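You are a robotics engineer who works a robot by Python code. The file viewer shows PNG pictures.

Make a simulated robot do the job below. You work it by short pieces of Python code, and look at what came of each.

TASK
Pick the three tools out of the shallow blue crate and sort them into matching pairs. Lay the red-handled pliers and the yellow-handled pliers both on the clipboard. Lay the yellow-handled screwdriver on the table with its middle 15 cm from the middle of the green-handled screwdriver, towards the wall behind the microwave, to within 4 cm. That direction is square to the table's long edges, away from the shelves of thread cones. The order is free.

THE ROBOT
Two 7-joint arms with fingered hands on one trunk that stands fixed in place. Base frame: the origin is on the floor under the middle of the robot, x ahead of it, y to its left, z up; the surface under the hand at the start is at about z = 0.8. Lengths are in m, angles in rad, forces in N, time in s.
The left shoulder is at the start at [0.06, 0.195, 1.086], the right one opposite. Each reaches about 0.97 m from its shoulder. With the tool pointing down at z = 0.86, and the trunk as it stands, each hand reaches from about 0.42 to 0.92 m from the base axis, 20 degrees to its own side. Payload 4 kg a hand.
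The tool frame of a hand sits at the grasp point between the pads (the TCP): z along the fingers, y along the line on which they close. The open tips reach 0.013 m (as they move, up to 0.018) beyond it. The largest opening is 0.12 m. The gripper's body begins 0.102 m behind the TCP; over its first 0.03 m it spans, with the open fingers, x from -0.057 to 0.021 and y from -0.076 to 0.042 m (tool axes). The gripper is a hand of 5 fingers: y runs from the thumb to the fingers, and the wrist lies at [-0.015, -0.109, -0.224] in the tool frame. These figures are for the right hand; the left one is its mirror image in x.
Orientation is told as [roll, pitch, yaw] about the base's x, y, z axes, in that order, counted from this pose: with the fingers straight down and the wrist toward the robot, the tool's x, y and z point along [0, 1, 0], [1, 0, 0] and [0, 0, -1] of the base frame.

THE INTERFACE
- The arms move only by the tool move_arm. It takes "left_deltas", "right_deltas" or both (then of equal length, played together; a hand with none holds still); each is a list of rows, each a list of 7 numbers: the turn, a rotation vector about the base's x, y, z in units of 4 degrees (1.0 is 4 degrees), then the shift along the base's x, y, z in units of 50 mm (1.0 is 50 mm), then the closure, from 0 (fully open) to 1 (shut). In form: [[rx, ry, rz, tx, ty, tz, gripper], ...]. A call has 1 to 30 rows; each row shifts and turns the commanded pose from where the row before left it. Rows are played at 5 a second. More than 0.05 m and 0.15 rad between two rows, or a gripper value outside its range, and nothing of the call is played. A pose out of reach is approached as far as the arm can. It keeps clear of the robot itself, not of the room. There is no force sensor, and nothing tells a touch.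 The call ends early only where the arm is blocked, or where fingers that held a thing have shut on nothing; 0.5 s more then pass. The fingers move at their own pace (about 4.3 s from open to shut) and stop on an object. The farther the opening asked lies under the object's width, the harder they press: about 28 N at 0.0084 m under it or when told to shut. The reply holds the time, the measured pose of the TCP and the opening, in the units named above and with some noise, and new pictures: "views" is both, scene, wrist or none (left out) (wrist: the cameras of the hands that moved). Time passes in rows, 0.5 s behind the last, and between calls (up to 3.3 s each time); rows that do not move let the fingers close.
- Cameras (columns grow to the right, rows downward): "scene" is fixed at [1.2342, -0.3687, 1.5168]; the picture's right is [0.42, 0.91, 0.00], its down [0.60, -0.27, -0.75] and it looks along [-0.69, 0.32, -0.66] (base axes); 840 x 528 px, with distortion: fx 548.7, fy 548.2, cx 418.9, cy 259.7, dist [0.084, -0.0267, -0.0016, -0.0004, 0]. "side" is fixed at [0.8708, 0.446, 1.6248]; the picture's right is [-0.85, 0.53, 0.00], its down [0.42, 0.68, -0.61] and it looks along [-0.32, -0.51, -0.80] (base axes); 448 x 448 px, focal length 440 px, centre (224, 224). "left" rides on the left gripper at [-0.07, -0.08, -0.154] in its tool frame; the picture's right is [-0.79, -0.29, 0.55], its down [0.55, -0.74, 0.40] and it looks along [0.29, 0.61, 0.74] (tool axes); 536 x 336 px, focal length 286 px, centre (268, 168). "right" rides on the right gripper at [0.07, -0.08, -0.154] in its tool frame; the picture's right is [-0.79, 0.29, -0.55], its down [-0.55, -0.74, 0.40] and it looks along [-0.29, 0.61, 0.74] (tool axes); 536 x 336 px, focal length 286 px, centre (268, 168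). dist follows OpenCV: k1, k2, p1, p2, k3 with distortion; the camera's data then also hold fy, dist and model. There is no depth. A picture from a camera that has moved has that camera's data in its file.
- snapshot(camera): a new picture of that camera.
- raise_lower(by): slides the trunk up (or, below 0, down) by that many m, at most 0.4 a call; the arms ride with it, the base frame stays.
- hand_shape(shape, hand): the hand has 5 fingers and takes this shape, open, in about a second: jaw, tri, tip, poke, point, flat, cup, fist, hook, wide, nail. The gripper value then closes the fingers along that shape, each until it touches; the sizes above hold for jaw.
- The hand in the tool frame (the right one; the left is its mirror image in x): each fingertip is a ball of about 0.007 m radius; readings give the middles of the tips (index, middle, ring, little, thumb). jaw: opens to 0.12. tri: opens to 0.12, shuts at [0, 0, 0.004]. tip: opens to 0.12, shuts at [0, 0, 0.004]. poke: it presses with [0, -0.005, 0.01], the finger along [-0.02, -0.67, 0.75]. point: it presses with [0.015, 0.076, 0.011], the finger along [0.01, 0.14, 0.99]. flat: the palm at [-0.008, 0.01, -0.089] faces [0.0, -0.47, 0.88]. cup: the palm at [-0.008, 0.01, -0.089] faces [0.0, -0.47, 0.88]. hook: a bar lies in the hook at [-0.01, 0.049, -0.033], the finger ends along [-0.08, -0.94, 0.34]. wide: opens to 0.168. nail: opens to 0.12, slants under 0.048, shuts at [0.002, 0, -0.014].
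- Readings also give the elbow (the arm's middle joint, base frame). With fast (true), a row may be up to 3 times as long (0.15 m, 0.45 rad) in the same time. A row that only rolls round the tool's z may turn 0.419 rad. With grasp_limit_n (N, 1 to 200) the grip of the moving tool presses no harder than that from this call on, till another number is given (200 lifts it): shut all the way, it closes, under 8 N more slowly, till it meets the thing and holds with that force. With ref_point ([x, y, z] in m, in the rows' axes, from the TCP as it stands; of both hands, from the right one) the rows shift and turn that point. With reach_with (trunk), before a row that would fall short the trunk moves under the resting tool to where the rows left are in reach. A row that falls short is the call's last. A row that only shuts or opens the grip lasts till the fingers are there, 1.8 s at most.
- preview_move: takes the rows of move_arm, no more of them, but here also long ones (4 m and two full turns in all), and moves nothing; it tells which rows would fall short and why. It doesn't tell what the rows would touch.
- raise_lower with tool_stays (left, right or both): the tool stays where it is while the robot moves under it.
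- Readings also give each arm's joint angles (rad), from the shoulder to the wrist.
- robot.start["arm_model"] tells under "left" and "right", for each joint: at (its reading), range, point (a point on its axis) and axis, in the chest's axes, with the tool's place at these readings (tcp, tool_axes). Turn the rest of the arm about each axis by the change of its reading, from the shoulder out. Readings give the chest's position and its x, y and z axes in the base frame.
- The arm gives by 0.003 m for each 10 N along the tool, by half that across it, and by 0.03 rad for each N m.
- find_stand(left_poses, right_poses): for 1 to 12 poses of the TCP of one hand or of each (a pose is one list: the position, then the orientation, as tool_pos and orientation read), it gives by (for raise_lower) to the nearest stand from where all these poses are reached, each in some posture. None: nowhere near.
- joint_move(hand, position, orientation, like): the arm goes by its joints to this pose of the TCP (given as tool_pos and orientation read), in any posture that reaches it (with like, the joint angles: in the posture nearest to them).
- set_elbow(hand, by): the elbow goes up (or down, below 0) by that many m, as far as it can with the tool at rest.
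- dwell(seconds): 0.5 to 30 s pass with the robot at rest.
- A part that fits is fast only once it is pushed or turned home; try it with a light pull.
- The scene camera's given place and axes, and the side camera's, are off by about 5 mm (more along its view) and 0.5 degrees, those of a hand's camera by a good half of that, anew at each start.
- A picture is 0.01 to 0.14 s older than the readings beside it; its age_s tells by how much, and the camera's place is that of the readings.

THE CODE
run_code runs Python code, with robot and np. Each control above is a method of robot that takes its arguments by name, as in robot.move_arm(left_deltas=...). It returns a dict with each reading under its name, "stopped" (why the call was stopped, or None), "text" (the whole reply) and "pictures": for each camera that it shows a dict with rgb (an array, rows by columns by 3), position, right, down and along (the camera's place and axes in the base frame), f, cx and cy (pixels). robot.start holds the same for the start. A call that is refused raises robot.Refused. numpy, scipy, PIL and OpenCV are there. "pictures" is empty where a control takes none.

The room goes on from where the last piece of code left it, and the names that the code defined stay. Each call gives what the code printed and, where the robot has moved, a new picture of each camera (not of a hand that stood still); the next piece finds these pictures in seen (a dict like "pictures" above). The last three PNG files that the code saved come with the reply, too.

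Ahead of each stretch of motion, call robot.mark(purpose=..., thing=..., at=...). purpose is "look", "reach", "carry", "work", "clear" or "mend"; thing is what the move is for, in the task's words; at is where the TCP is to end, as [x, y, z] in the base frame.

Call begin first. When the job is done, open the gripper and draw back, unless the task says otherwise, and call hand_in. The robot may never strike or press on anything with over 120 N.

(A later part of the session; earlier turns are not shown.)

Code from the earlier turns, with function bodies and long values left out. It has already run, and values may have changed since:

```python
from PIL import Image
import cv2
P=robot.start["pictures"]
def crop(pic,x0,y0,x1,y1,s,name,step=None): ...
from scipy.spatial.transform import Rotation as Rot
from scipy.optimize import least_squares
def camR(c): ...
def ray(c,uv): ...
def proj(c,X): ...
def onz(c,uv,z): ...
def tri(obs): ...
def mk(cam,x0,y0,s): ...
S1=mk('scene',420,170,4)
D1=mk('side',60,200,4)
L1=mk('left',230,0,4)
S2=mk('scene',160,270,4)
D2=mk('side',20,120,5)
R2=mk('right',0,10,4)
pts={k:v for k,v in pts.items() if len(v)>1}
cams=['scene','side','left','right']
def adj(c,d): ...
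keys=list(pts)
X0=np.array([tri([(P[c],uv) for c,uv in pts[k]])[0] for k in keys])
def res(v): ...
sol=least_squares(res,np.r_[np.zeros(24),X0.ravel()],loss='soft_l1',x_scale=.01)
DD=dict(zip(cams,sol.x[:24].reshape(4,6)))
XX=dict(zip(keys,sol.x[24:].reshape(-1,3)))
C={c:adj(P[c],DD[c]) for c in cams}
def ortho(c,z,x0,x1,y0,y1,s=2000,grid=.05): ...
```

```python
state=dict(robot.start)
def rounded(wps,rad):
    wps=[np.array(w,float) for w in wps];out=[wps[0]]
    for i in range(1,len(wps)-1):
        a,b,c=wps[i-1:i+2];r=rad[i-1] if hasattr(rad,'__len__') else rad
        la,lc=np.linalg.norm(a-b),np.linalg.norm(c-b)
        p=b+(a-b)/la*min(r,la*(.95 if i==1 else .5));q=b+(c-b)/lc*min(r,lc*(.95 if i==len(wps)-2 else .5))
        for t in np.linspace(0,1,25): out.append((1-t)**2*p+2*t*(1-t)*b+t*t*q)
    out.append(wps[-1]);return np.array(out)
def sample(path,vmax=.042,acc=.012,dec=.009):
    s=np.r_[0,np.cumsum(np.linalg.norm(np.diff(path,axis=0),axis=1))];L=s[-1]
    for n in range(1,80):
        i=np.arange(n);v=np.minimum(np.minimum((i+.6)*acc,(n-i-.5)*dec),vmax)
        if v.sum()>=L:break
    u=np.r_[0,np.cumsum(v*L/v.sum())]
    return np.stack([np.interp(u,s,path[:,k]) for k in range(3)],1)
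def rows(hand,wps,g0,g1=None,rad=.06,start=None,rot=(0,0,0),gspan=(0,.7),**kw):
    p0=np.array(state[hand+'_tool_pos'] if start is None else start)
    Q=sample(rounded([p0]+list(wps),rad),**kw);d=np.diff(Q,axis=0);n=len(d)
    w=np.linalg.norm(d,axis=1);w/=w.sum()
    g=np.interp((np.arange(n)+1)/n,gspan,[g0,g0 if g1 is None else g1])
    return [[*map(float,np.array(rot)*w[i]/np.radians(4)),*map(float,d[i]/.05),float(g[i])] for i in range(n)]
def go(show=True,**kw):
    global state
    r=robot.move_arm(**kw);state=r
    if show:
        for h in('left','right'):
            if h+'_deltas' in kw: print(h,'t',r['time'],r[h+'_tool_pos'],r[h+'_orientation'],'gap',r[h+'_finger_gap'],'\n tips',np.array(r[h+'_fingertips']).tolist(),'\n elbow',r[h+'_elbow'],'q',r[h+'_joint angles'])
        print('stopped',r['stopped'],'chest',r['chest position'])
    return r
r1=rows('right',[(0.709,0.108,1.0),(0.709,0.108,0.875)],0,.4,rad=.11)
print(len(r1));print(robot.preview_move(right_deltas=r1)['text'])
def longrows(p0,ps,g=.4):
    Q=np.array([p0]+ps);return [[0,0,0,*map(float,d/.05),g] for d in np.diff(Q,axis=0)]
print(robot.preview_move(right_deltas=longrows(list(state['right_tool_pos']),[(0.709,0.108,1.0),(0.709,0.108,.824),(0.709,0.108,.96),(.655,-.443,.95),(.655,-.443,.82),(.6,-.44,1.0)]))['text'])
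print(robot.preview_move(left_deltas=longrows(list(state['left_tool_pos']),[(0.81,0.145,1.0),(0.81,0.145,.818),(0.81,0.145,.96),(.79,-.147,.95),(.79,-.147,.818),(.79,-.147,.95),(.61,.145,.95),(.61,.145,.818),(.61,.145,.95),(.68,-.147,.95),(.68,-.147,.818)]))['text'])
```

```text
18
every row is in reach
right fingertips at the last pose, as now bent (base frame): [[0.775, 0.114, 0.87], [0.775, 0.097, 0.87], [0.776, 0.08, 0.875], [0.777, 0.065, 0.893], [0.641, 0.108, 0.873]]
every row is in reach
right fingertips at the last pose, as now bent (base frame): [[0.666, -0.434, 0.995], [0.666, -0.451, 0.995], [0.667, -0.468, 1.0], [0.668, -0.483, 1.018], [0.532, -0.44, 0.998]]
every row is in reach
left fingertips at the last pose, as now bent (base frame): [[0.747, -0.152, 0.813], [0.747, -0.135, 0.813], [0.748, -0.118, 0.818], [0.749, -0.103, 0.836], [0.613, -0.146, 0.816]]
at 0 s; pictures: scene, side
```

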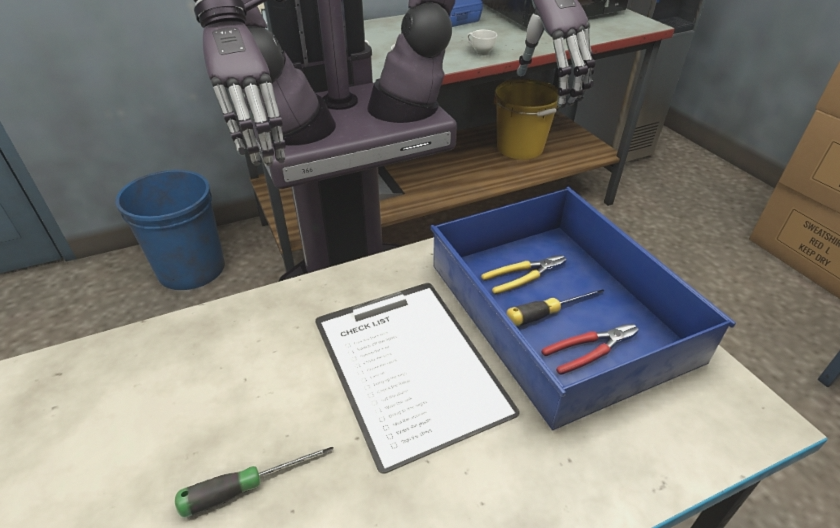

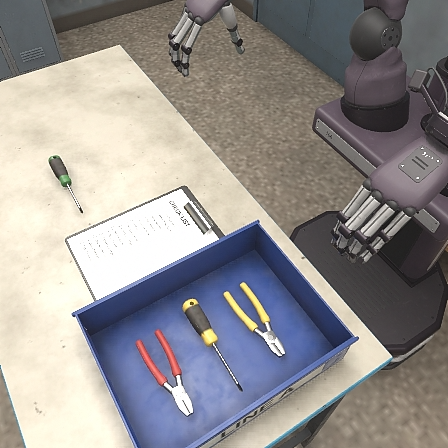

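```python
r1=rows('right',[(0.709,0.108,0.985),(0.709,0.108,0.865)],0,.4,rad=.10)
robot.mark(purpose="reach",thing="yellow-handled screwdriver",at=[0.709,0.108,0.824])
r=go(right_deltas=r1)
```

```text
right t 4.7 [0.7077, 0.1073, 0.866] [0.0, 0.001, 0.002] gap 0.0727 
 tips [[0.0052, 0.043, 0.0045], [-0.0116, 0.0428, 0.0054], [-0.0267, 0.0438, 0.0002], [-0.0424, 0.0461, -0.016], [-0.0003, -0.0443, 0.003]] 
 elbow [0.3773, -0.1676, 1.2362] q [-0.194, 1.093, 0.414, 1.524, -1.709, 0.81, 1.634]
stopped None chest [0.0024, 0.0012, 1.0852]
at 5 s; pictures: scene, right, side
```

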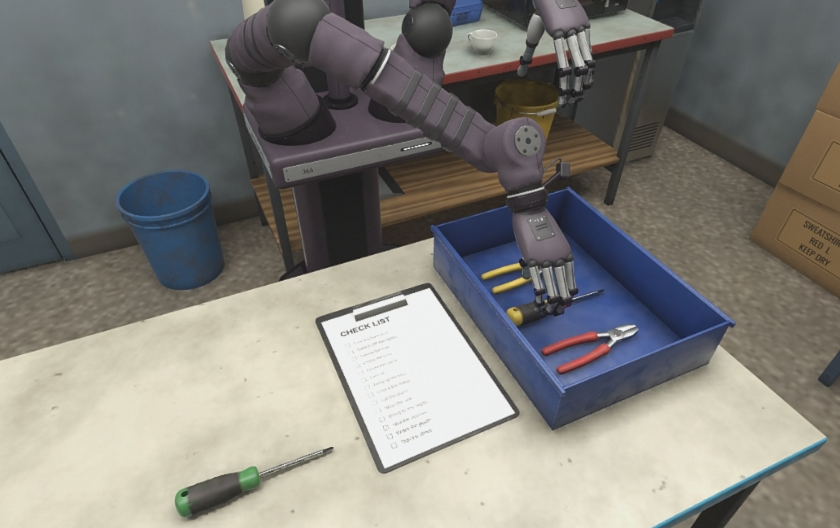

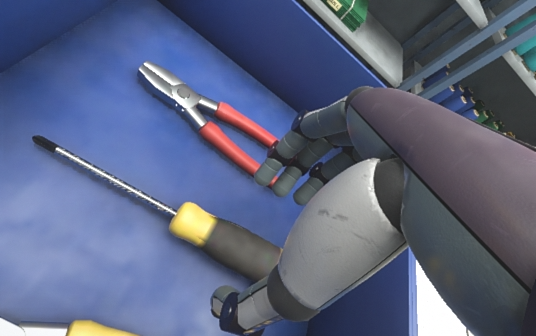

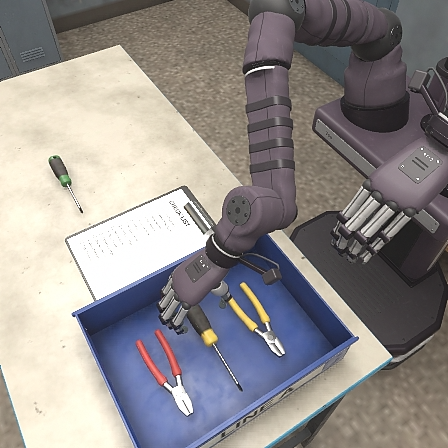

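```python
P1=dict(seen);st1=dict(state)
R0=np.array([[0,1,0],[1,0,0],[0,0,-1.]]).T
def toolR(st,h): return Rot.from_euler('xyz',st[h+'_orientation']).as_matrix()@R0
def tips(st,h): return np.array(st[h+'_tool_pos'])+np.array(st[h+'_fingertips'])@toolR(st,h).T
def over(c,Xs,x0,y0,x1,y1,s,name):
    crop(c,x0,y0,x1,y1,s,name);im=np.array(Image.open(name))
    for uv in proj(c,np.array(Xs)):
        if np.abs(uv).max()<3000: cv2.drawMarker(im,(int((uv[0]-x0+.5)*s),int((uv[1]-y0+.5)*s)),(0,255,0),0,9)
    Image.fromarray(im).save(name)
Xs=[XX[k] for k in keys if k[0] in 'yrs' and k[1]=='_']+list(tips(st1,'right'))
over(adj(P1['right'],DD['right']),Xs,0,40,340,336,4,'a.png')
over(adj(P1['scene'],DD['scene']),Xs,470,230,650,390,6,'b.png')
over(adj(P1['side'],DD['side']),Xs,120,260,300,420,6,'c.png')
```

```text
at 5 s; pictures: a.png, b.png, c.png
```

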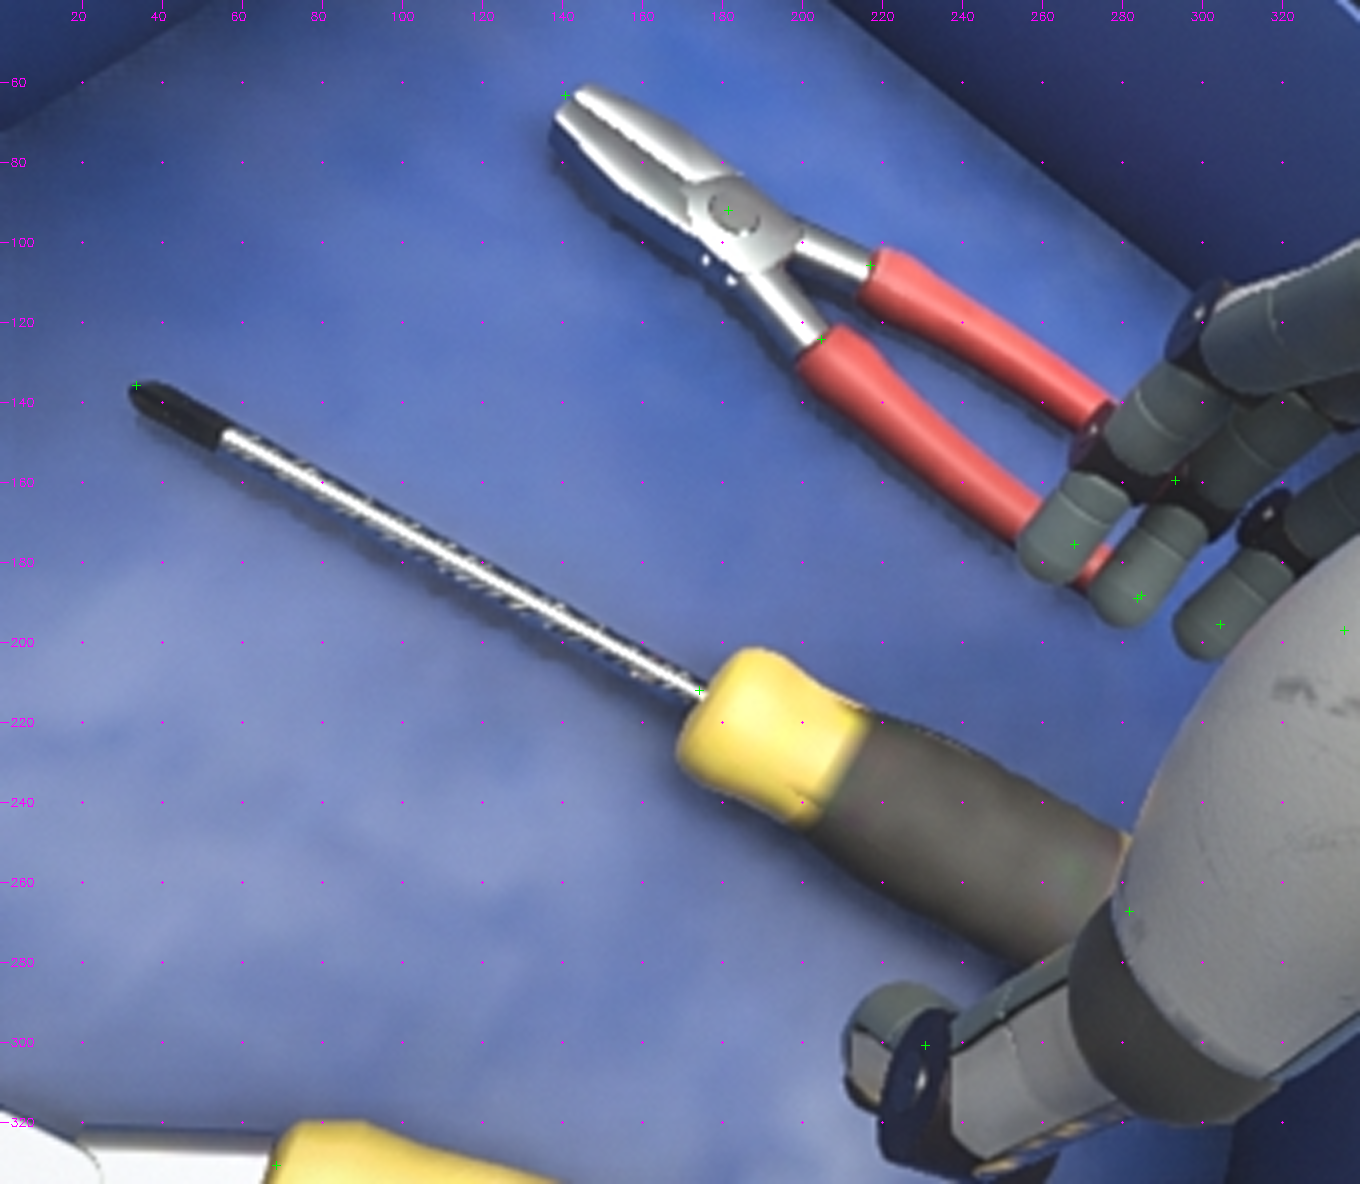

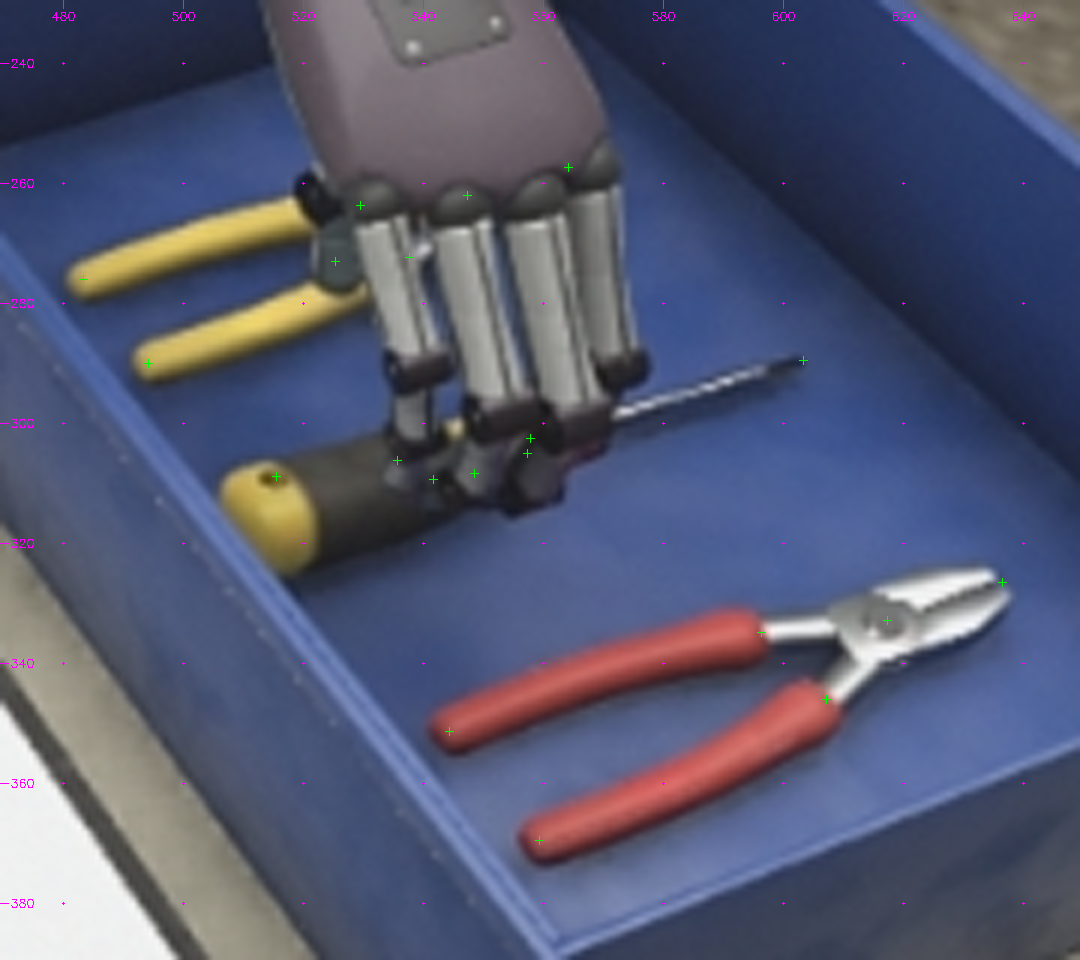

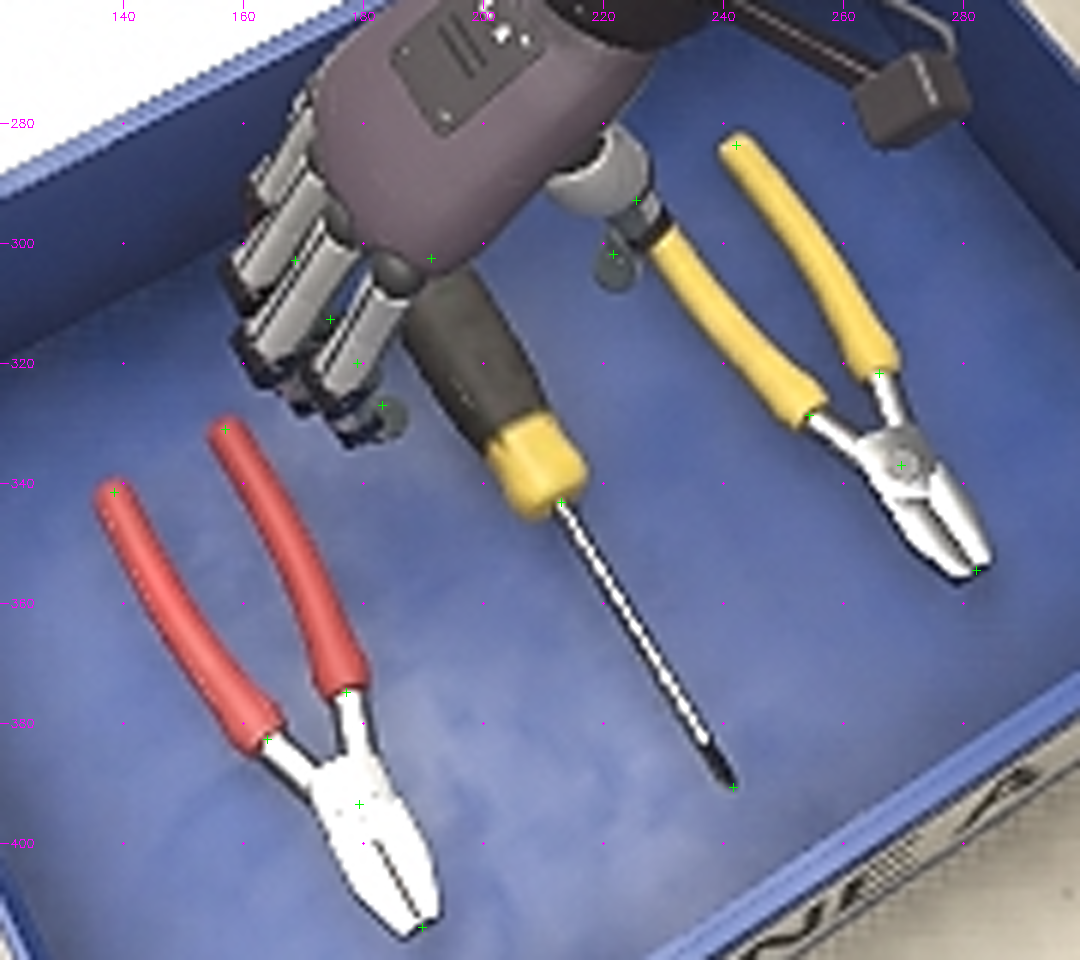

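```python
rr=rows('right',[(0.7095,0.106,0.818)],.4,.48,acc=.008,dec=.005)
rr+=[[0,0,0,0,0,0,1.0]]
r=go(right_deltas=rr,grasp_limit_n=18)
```

```text
right t 8.6 [0.7089, 0.1059, 0.8173] [-0.001, 0.001, 0.002] gap 0.0229 
 tips [[0.0059, 0.0159, 0.0061], [-0.0106, 0.0154, 0.0047], [-0.0283, 0.0128, -0.0003], [-0.0418, 0.0133, -0.0149], [0.0006, -0.0226, 0.0036]] 
 elbow [0.3904, -0.1631, 1.2088] q [-0.185, 1.168, 0.361, 1.506, -1.801, 0.764, 1.716]
stopped None chest [0.0025, 0.0013, 1.0851]
at 9 s; pictures: scene, right, side
```

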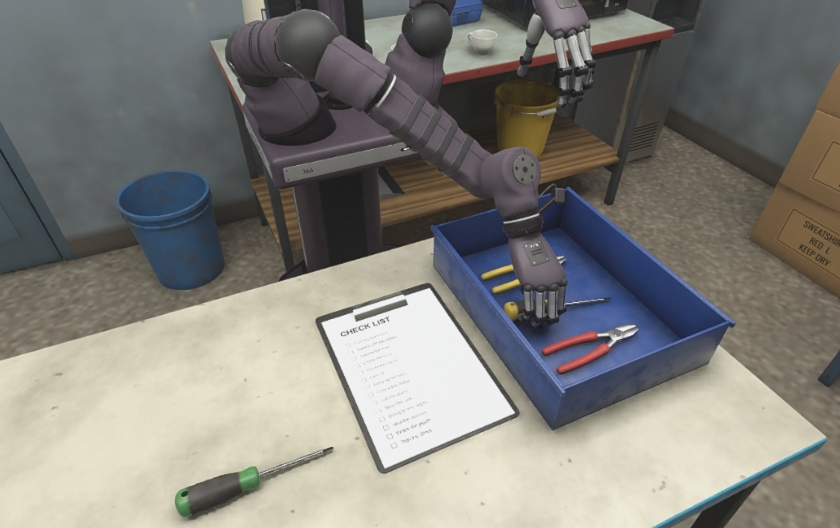

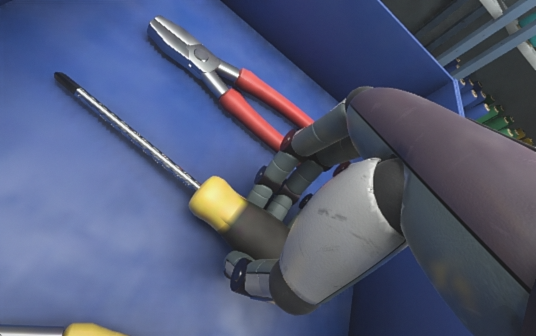

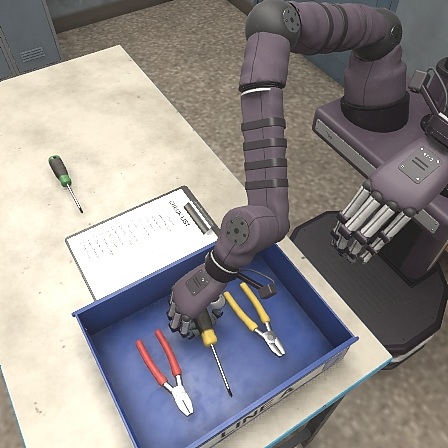

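```python
P2=dict(seen);st2=dict(state)
def A(PP,c): return adj(PP[c],DD[c])
print('tip',tri([(A(P2,'scene'),np.array([609.5,299.])),(A(P2,'side'),np.array([230.,395.])),(A(P2,'right'),np.array([55.,73.]))]))
print('neck',tri([(A(P2,'side'),np.array([211.,344.])),(A(P2,'right'),np.array([197.,187.]))]))
Xs=list(tips(st2,'right'))
over(A(P2,'right'),Xs,30,40,370,336,4,'a.png')
over(A(P2,'scene'),Xs,470,230,650,390,6,'b.png')
over(A(P2,'side'),Xs,120,260,300,420,6,'c.png')
```

```text
tip (array([0.7331, 0.2494, 0.8048]), [array([ 0.2, -0.7]), array([0.6, 0.8]), array([5.2, 2.6])])
neck (array([0.7146, 0.1507, 0.813 ]), [array([0.2, 0.2]), array([1.1, 0.2])])
at 9 s; pictures: a.png, b.png, c.png
```

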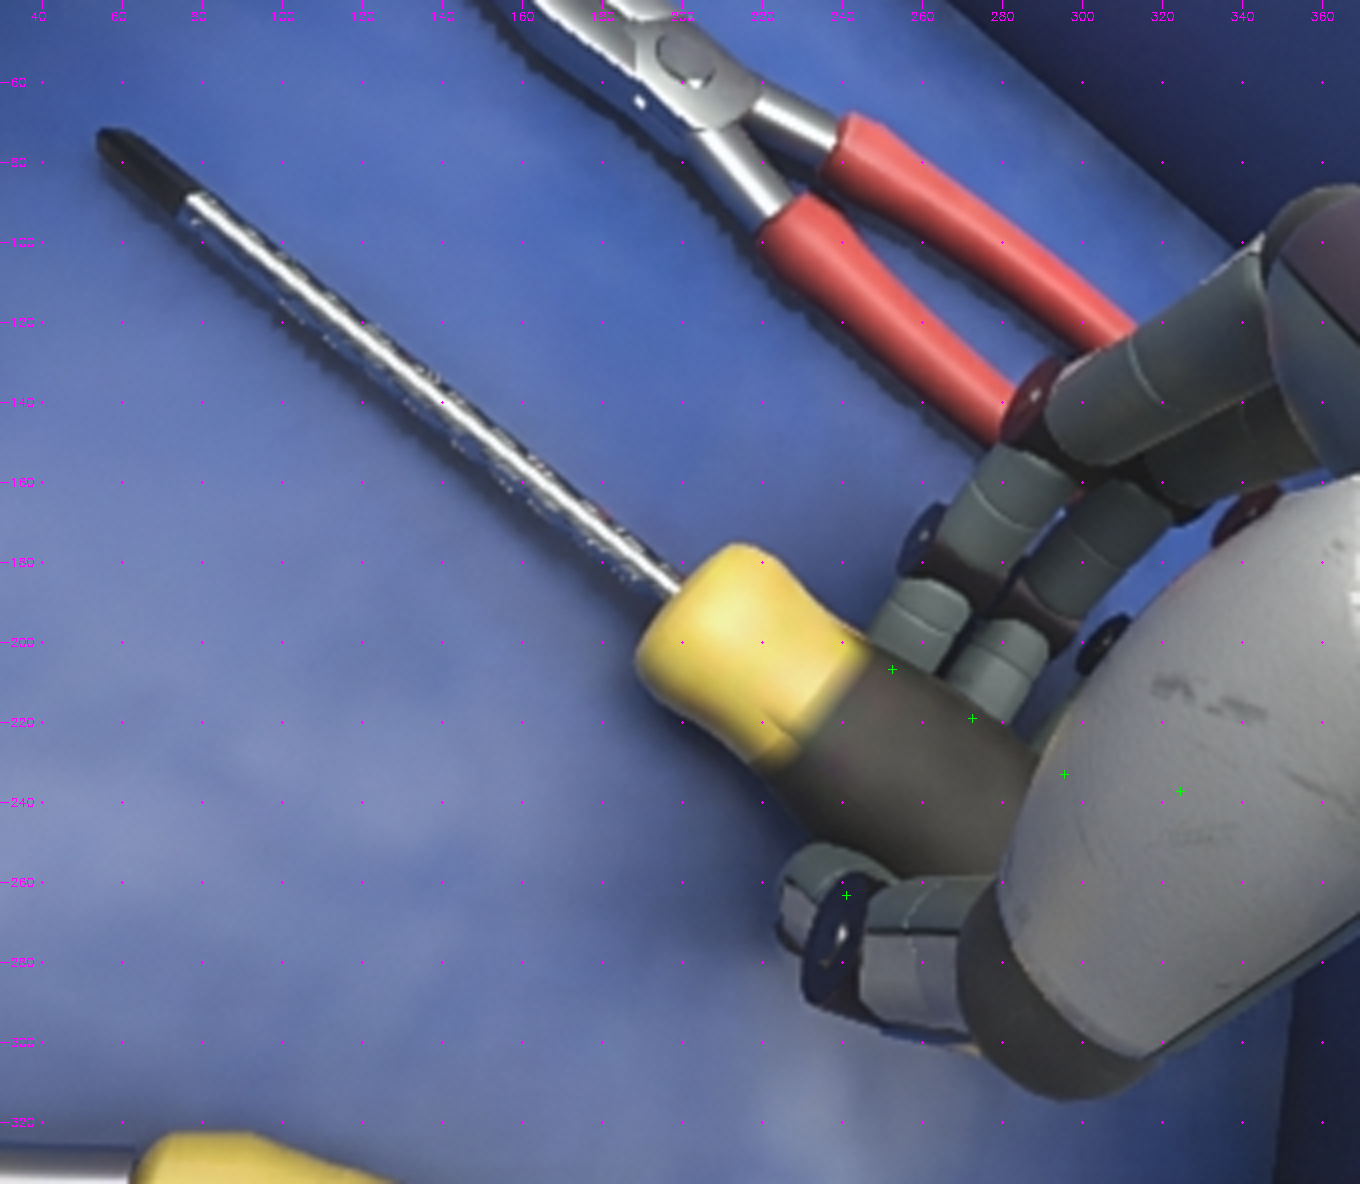

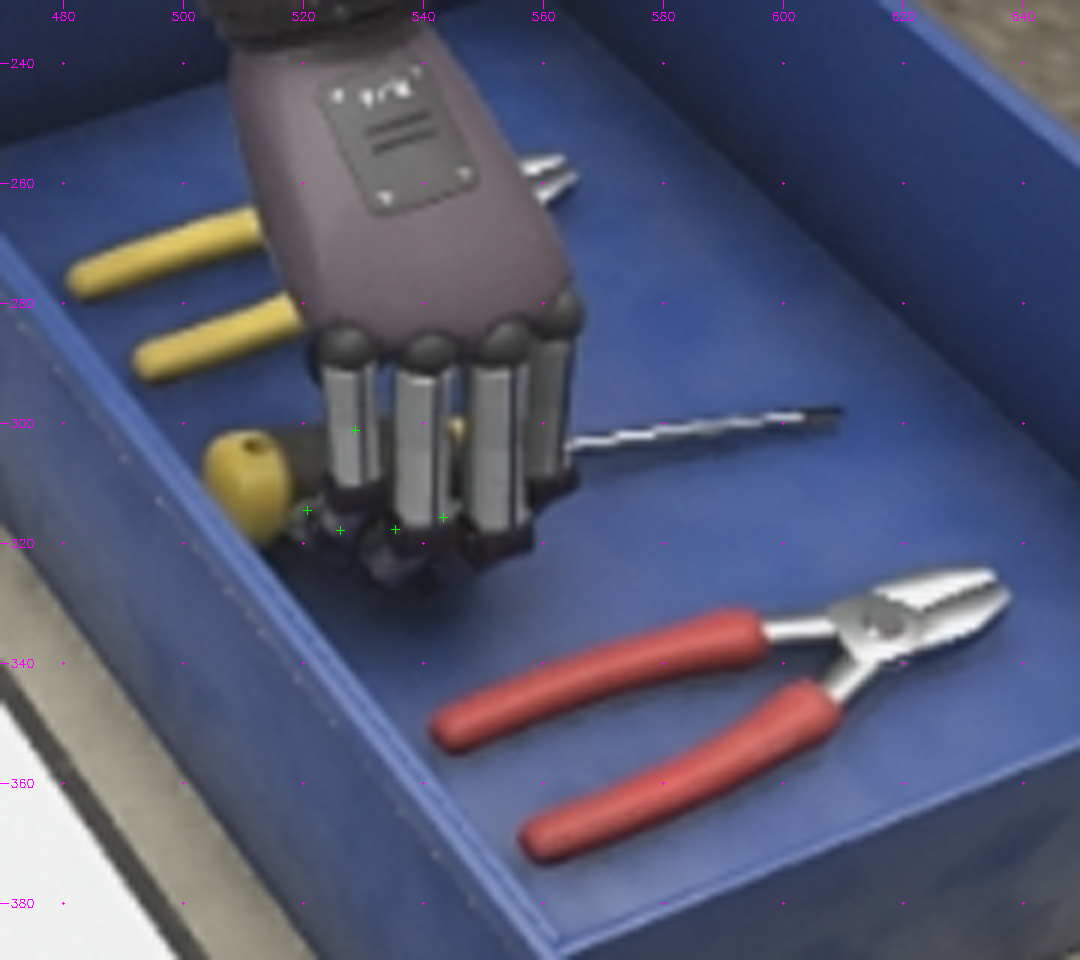

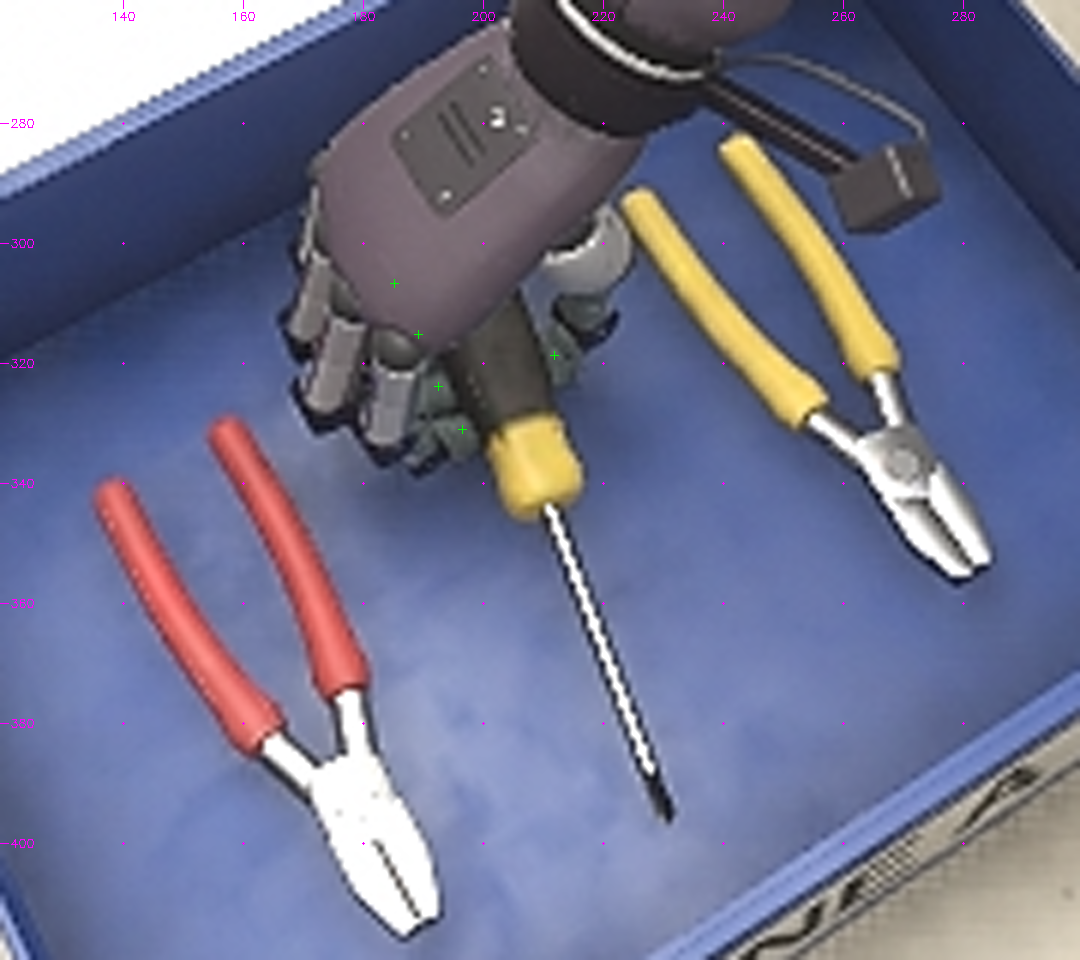

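```python
robot.mark(purpose="carry",thing="yellow-handled screwdriver",at=[0.658,-0.445,0.815])
r=go(right_deltas=rows('right',[(0.709,0.106,0.895)],1,acc=.007,dec=.012))
```

```text
right t 10.3 [0.7107, 0.1056, 0.8946] [0.0, 0.001, 0.002] gap 0.0077 
 tips [[0.0058, 0.0078, 0.0026], [-0.0107, 0.0061, 0.0039], [-0.0271, 0.0095, 0.0001], [-0.0421, 0.0083, -0.0143], [-0.0004, -0.0067, 0.0017]] 
 elbow [0.3736, -0.1704, 1.2489] q [-0.197, 1.052, 0.438, 1.511, -1.644, 0.834, 1.566]
stopped stopped in row 6 (right hand): the held thing left the tool; the commanded pose is now the measured one chest [0.0025, 0.0012, 1.0849]
at 10 s; pictures: scene, right, side
```

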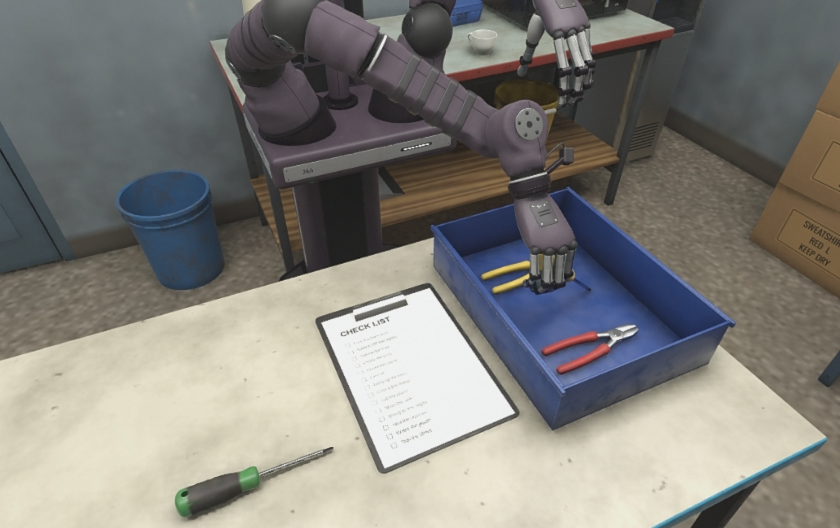

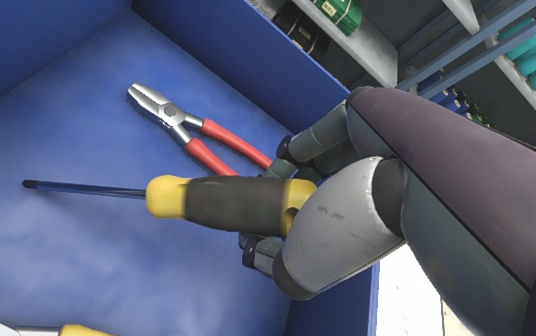

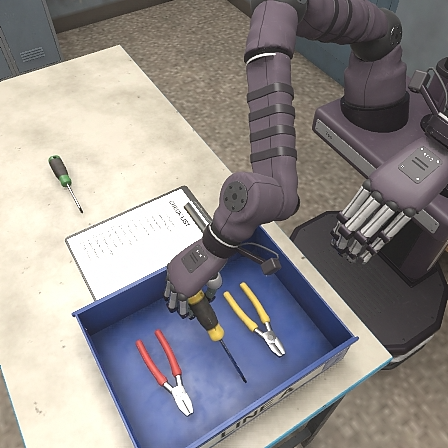

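```python
P3=dict(seen);st3=dict(state)
print('tip',tri([(A(P3,'scene'),np.array([591,291.])),(A(P3,'side'),np.array([245.5,382.])),(A(P3,'right'),np.array([23.,183.]))]))
print('neck',tri([(A(P3,'side'),np.array([221.,339.])),(A(P3,'right'),np.array([147.,194.]))]))
Xs=list(tips(st3,'right'))
over(A(P3,'right'),Xs,10,80,390,336,4,'a.png')
over(A(P3,'scene'),Xs,470,200,650,360,6,'b.png')
over(A(P3,'side'),Xs,120,250,300,410,6,'c.png')
```

```text
tip (array([0.6954, 0.2427, 0.7953]), [array([ 1.2, -1.1]), array([0.2, 1.1]), array([5.3, 4.2])])
neck (array([0.7051, 0.1726, 0.8695]), [array([0.3, 0.2]), array([ 1.1, -0. ])])
at 10 s; pictures: a.png, b.png, c.png
```

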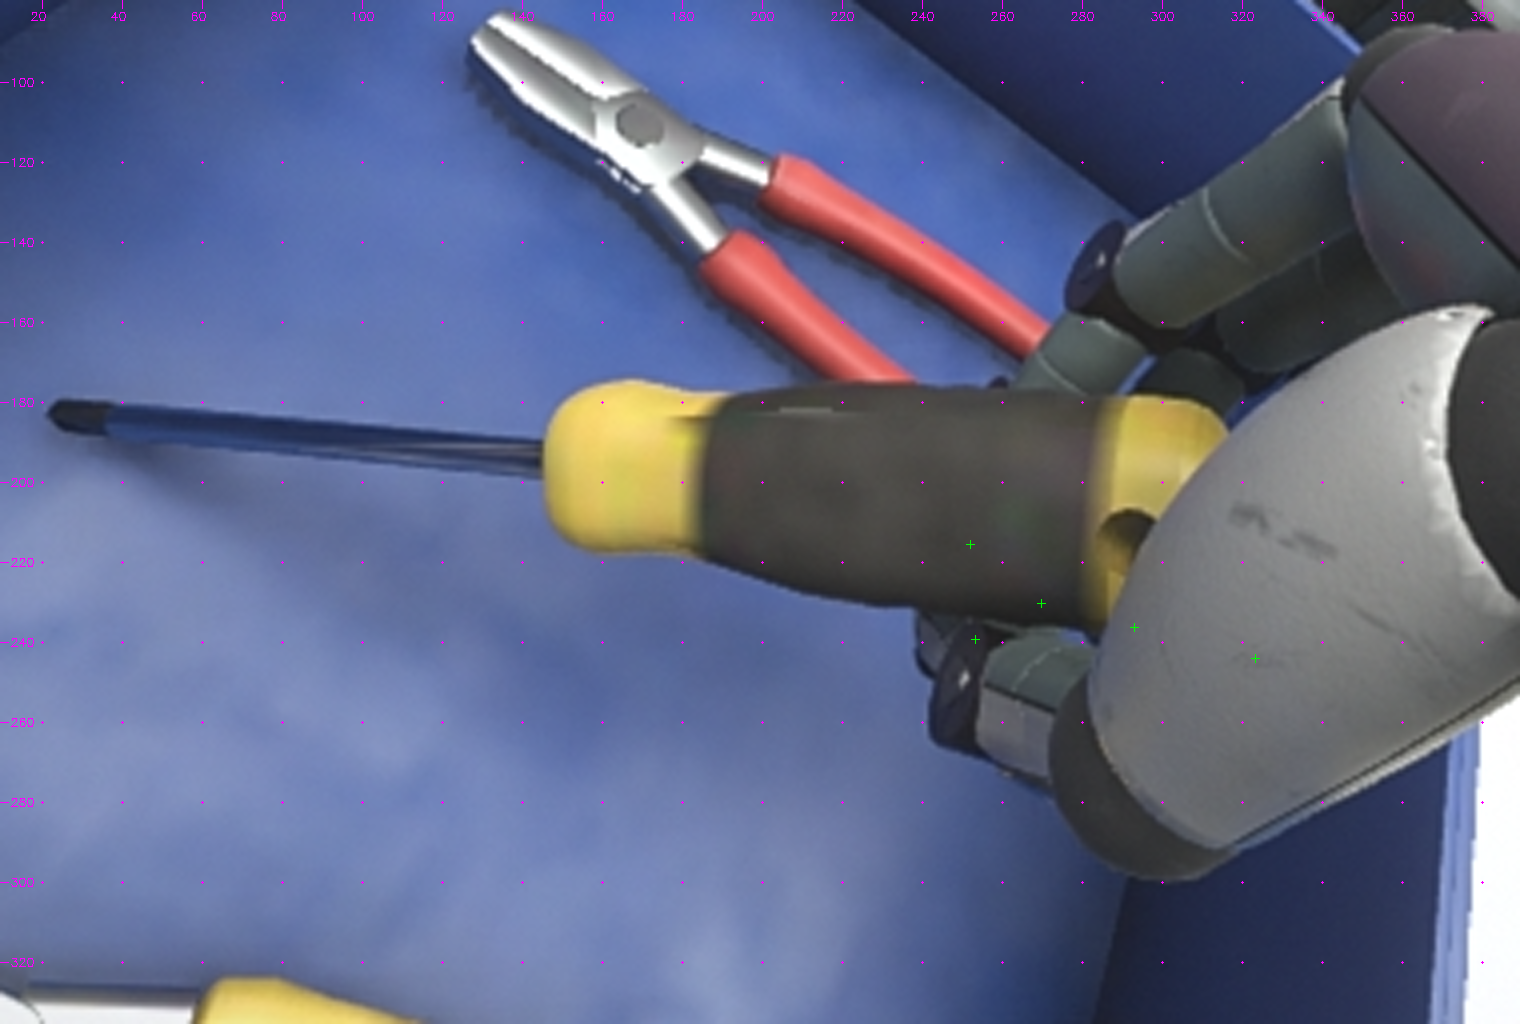

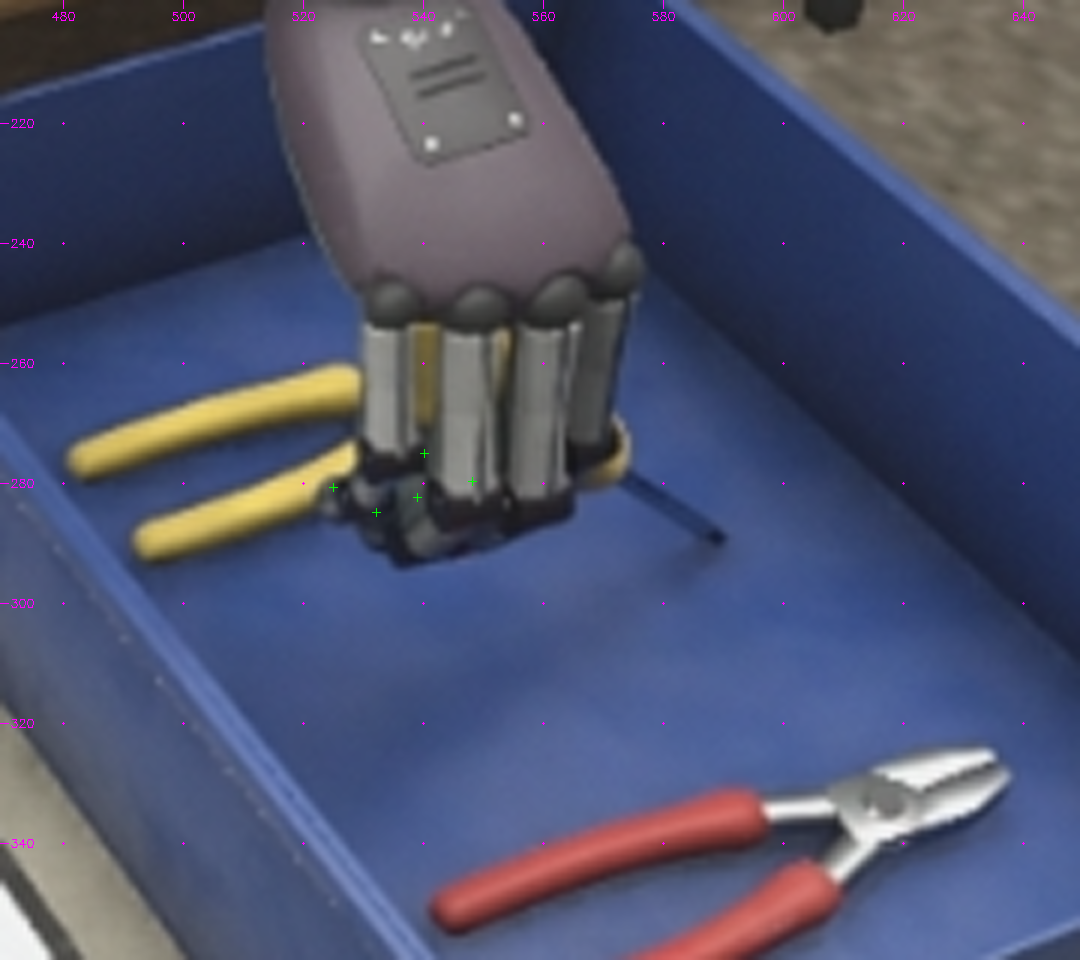

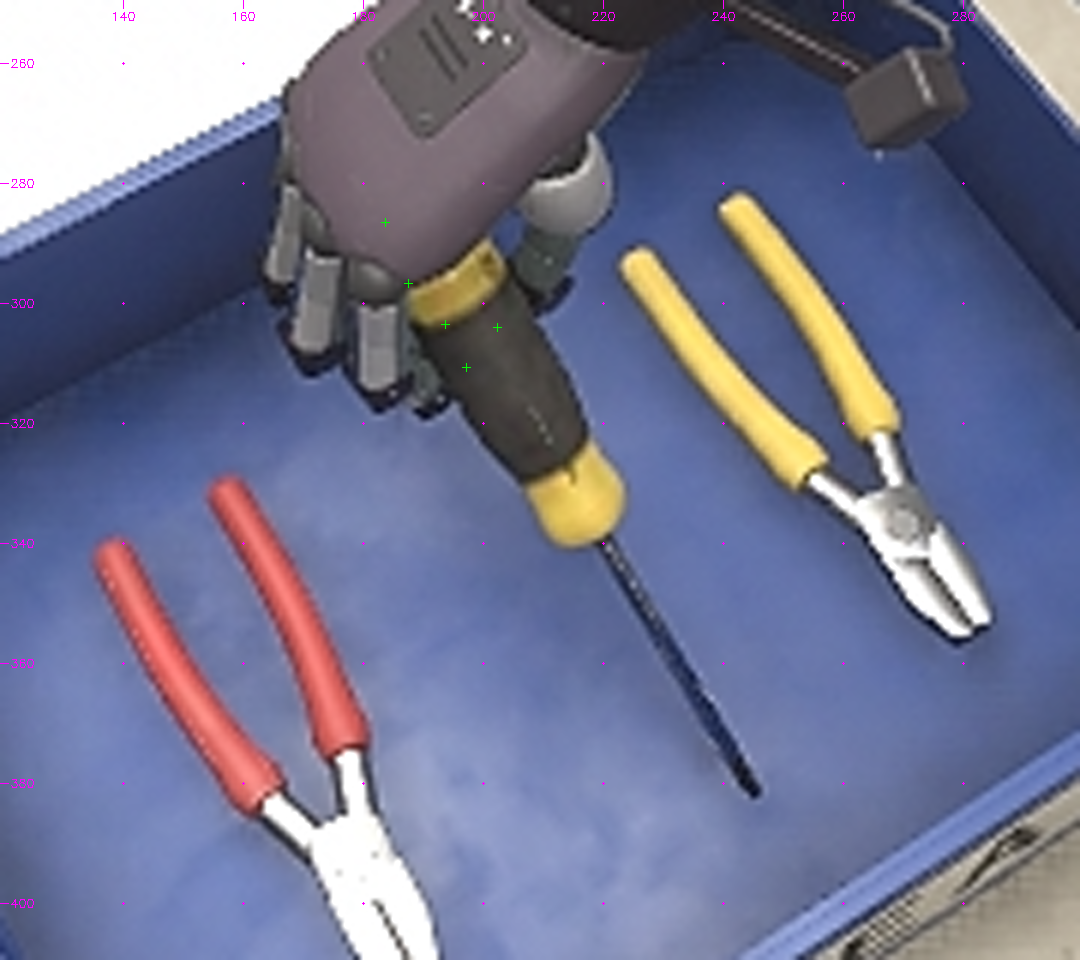

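```python
robot.mark(purpose="mend",thing="yellow-handled screwdriver",at=[0.710,0.086,0.817])
rr=rows('right',[(0.710,0.088,0.858),(0.710,0.086,0.817)],.96,rad=.04,vmax=.013,acc=.005,dec=.004)
rr+=[[0,0,0,0,0,0,g] for g in (.91,.86,.81,.77,.73,.69,.64,.59,.54)]
r=go(right_deltas=rr,grasp_limit_n=8)
```

```text
right t 16.1 [0.7088, 0.0868, 0.817] [0.0, 0.001, 0.002] gap 0.0557 
 tips [[0.0054, 0.035, 0.0048], [-0.0117, 0.034, 0.0047], [-0.0274, 0.0347, -0.0007], [-0.0423, 0.0383, -0.0148], [-0.0003, -0.0344, 0.0041]] 
 elbow [0.3878, -0.1733, 1.219] q [-0.155, 1.133, 0.347, 1.553, -1.824, 0.738, 1.731]
stopped None chest [0.0024, 0.0012, 1.0849]
at 16 s; pictures: scene, right, side
```

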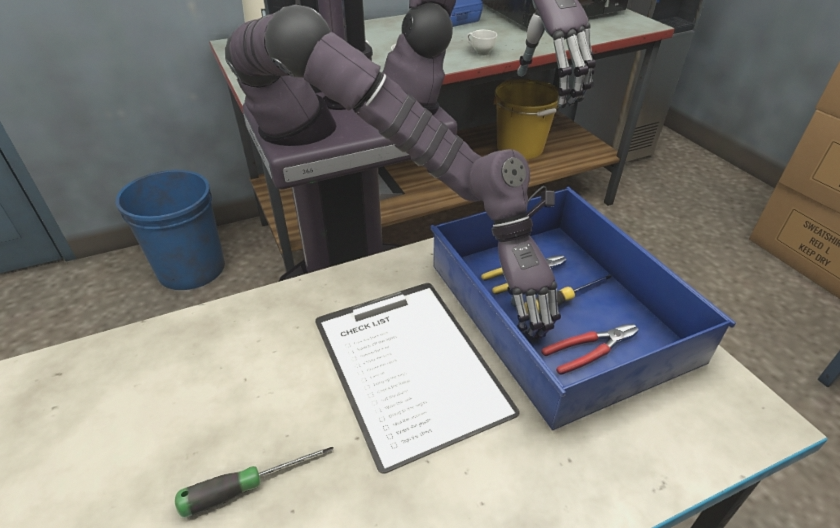

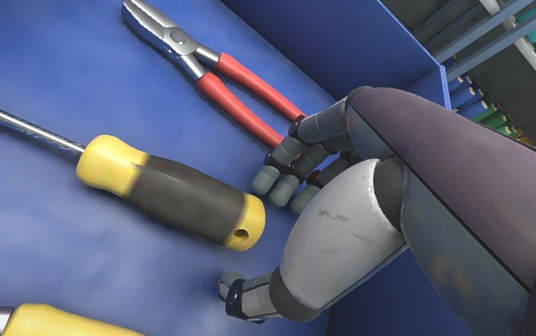

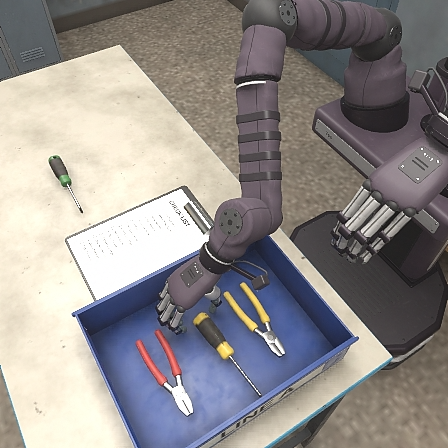

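```python
P4=dict(seen);st4=dict(state)
Xs=list(tips(st4,'right'))+[XX[k] for k in ('r_pivot','r_tip','r_n1','r_n2','y_n2')]
over(A(P4,'right'),Xs,0,0,340,336,4,'a.png')
over(A(P4,'scene'),Xs,470,220,650,380,6,'b.png')
Image.fromarray(np.vstack([ortho(A(P4,c),.815,.64,.77,.05,.31,5000,.02) for c in('side','right')])).save('c.png')
```

```text
at 16 s; pictures: a.png, b.png, c.png
```

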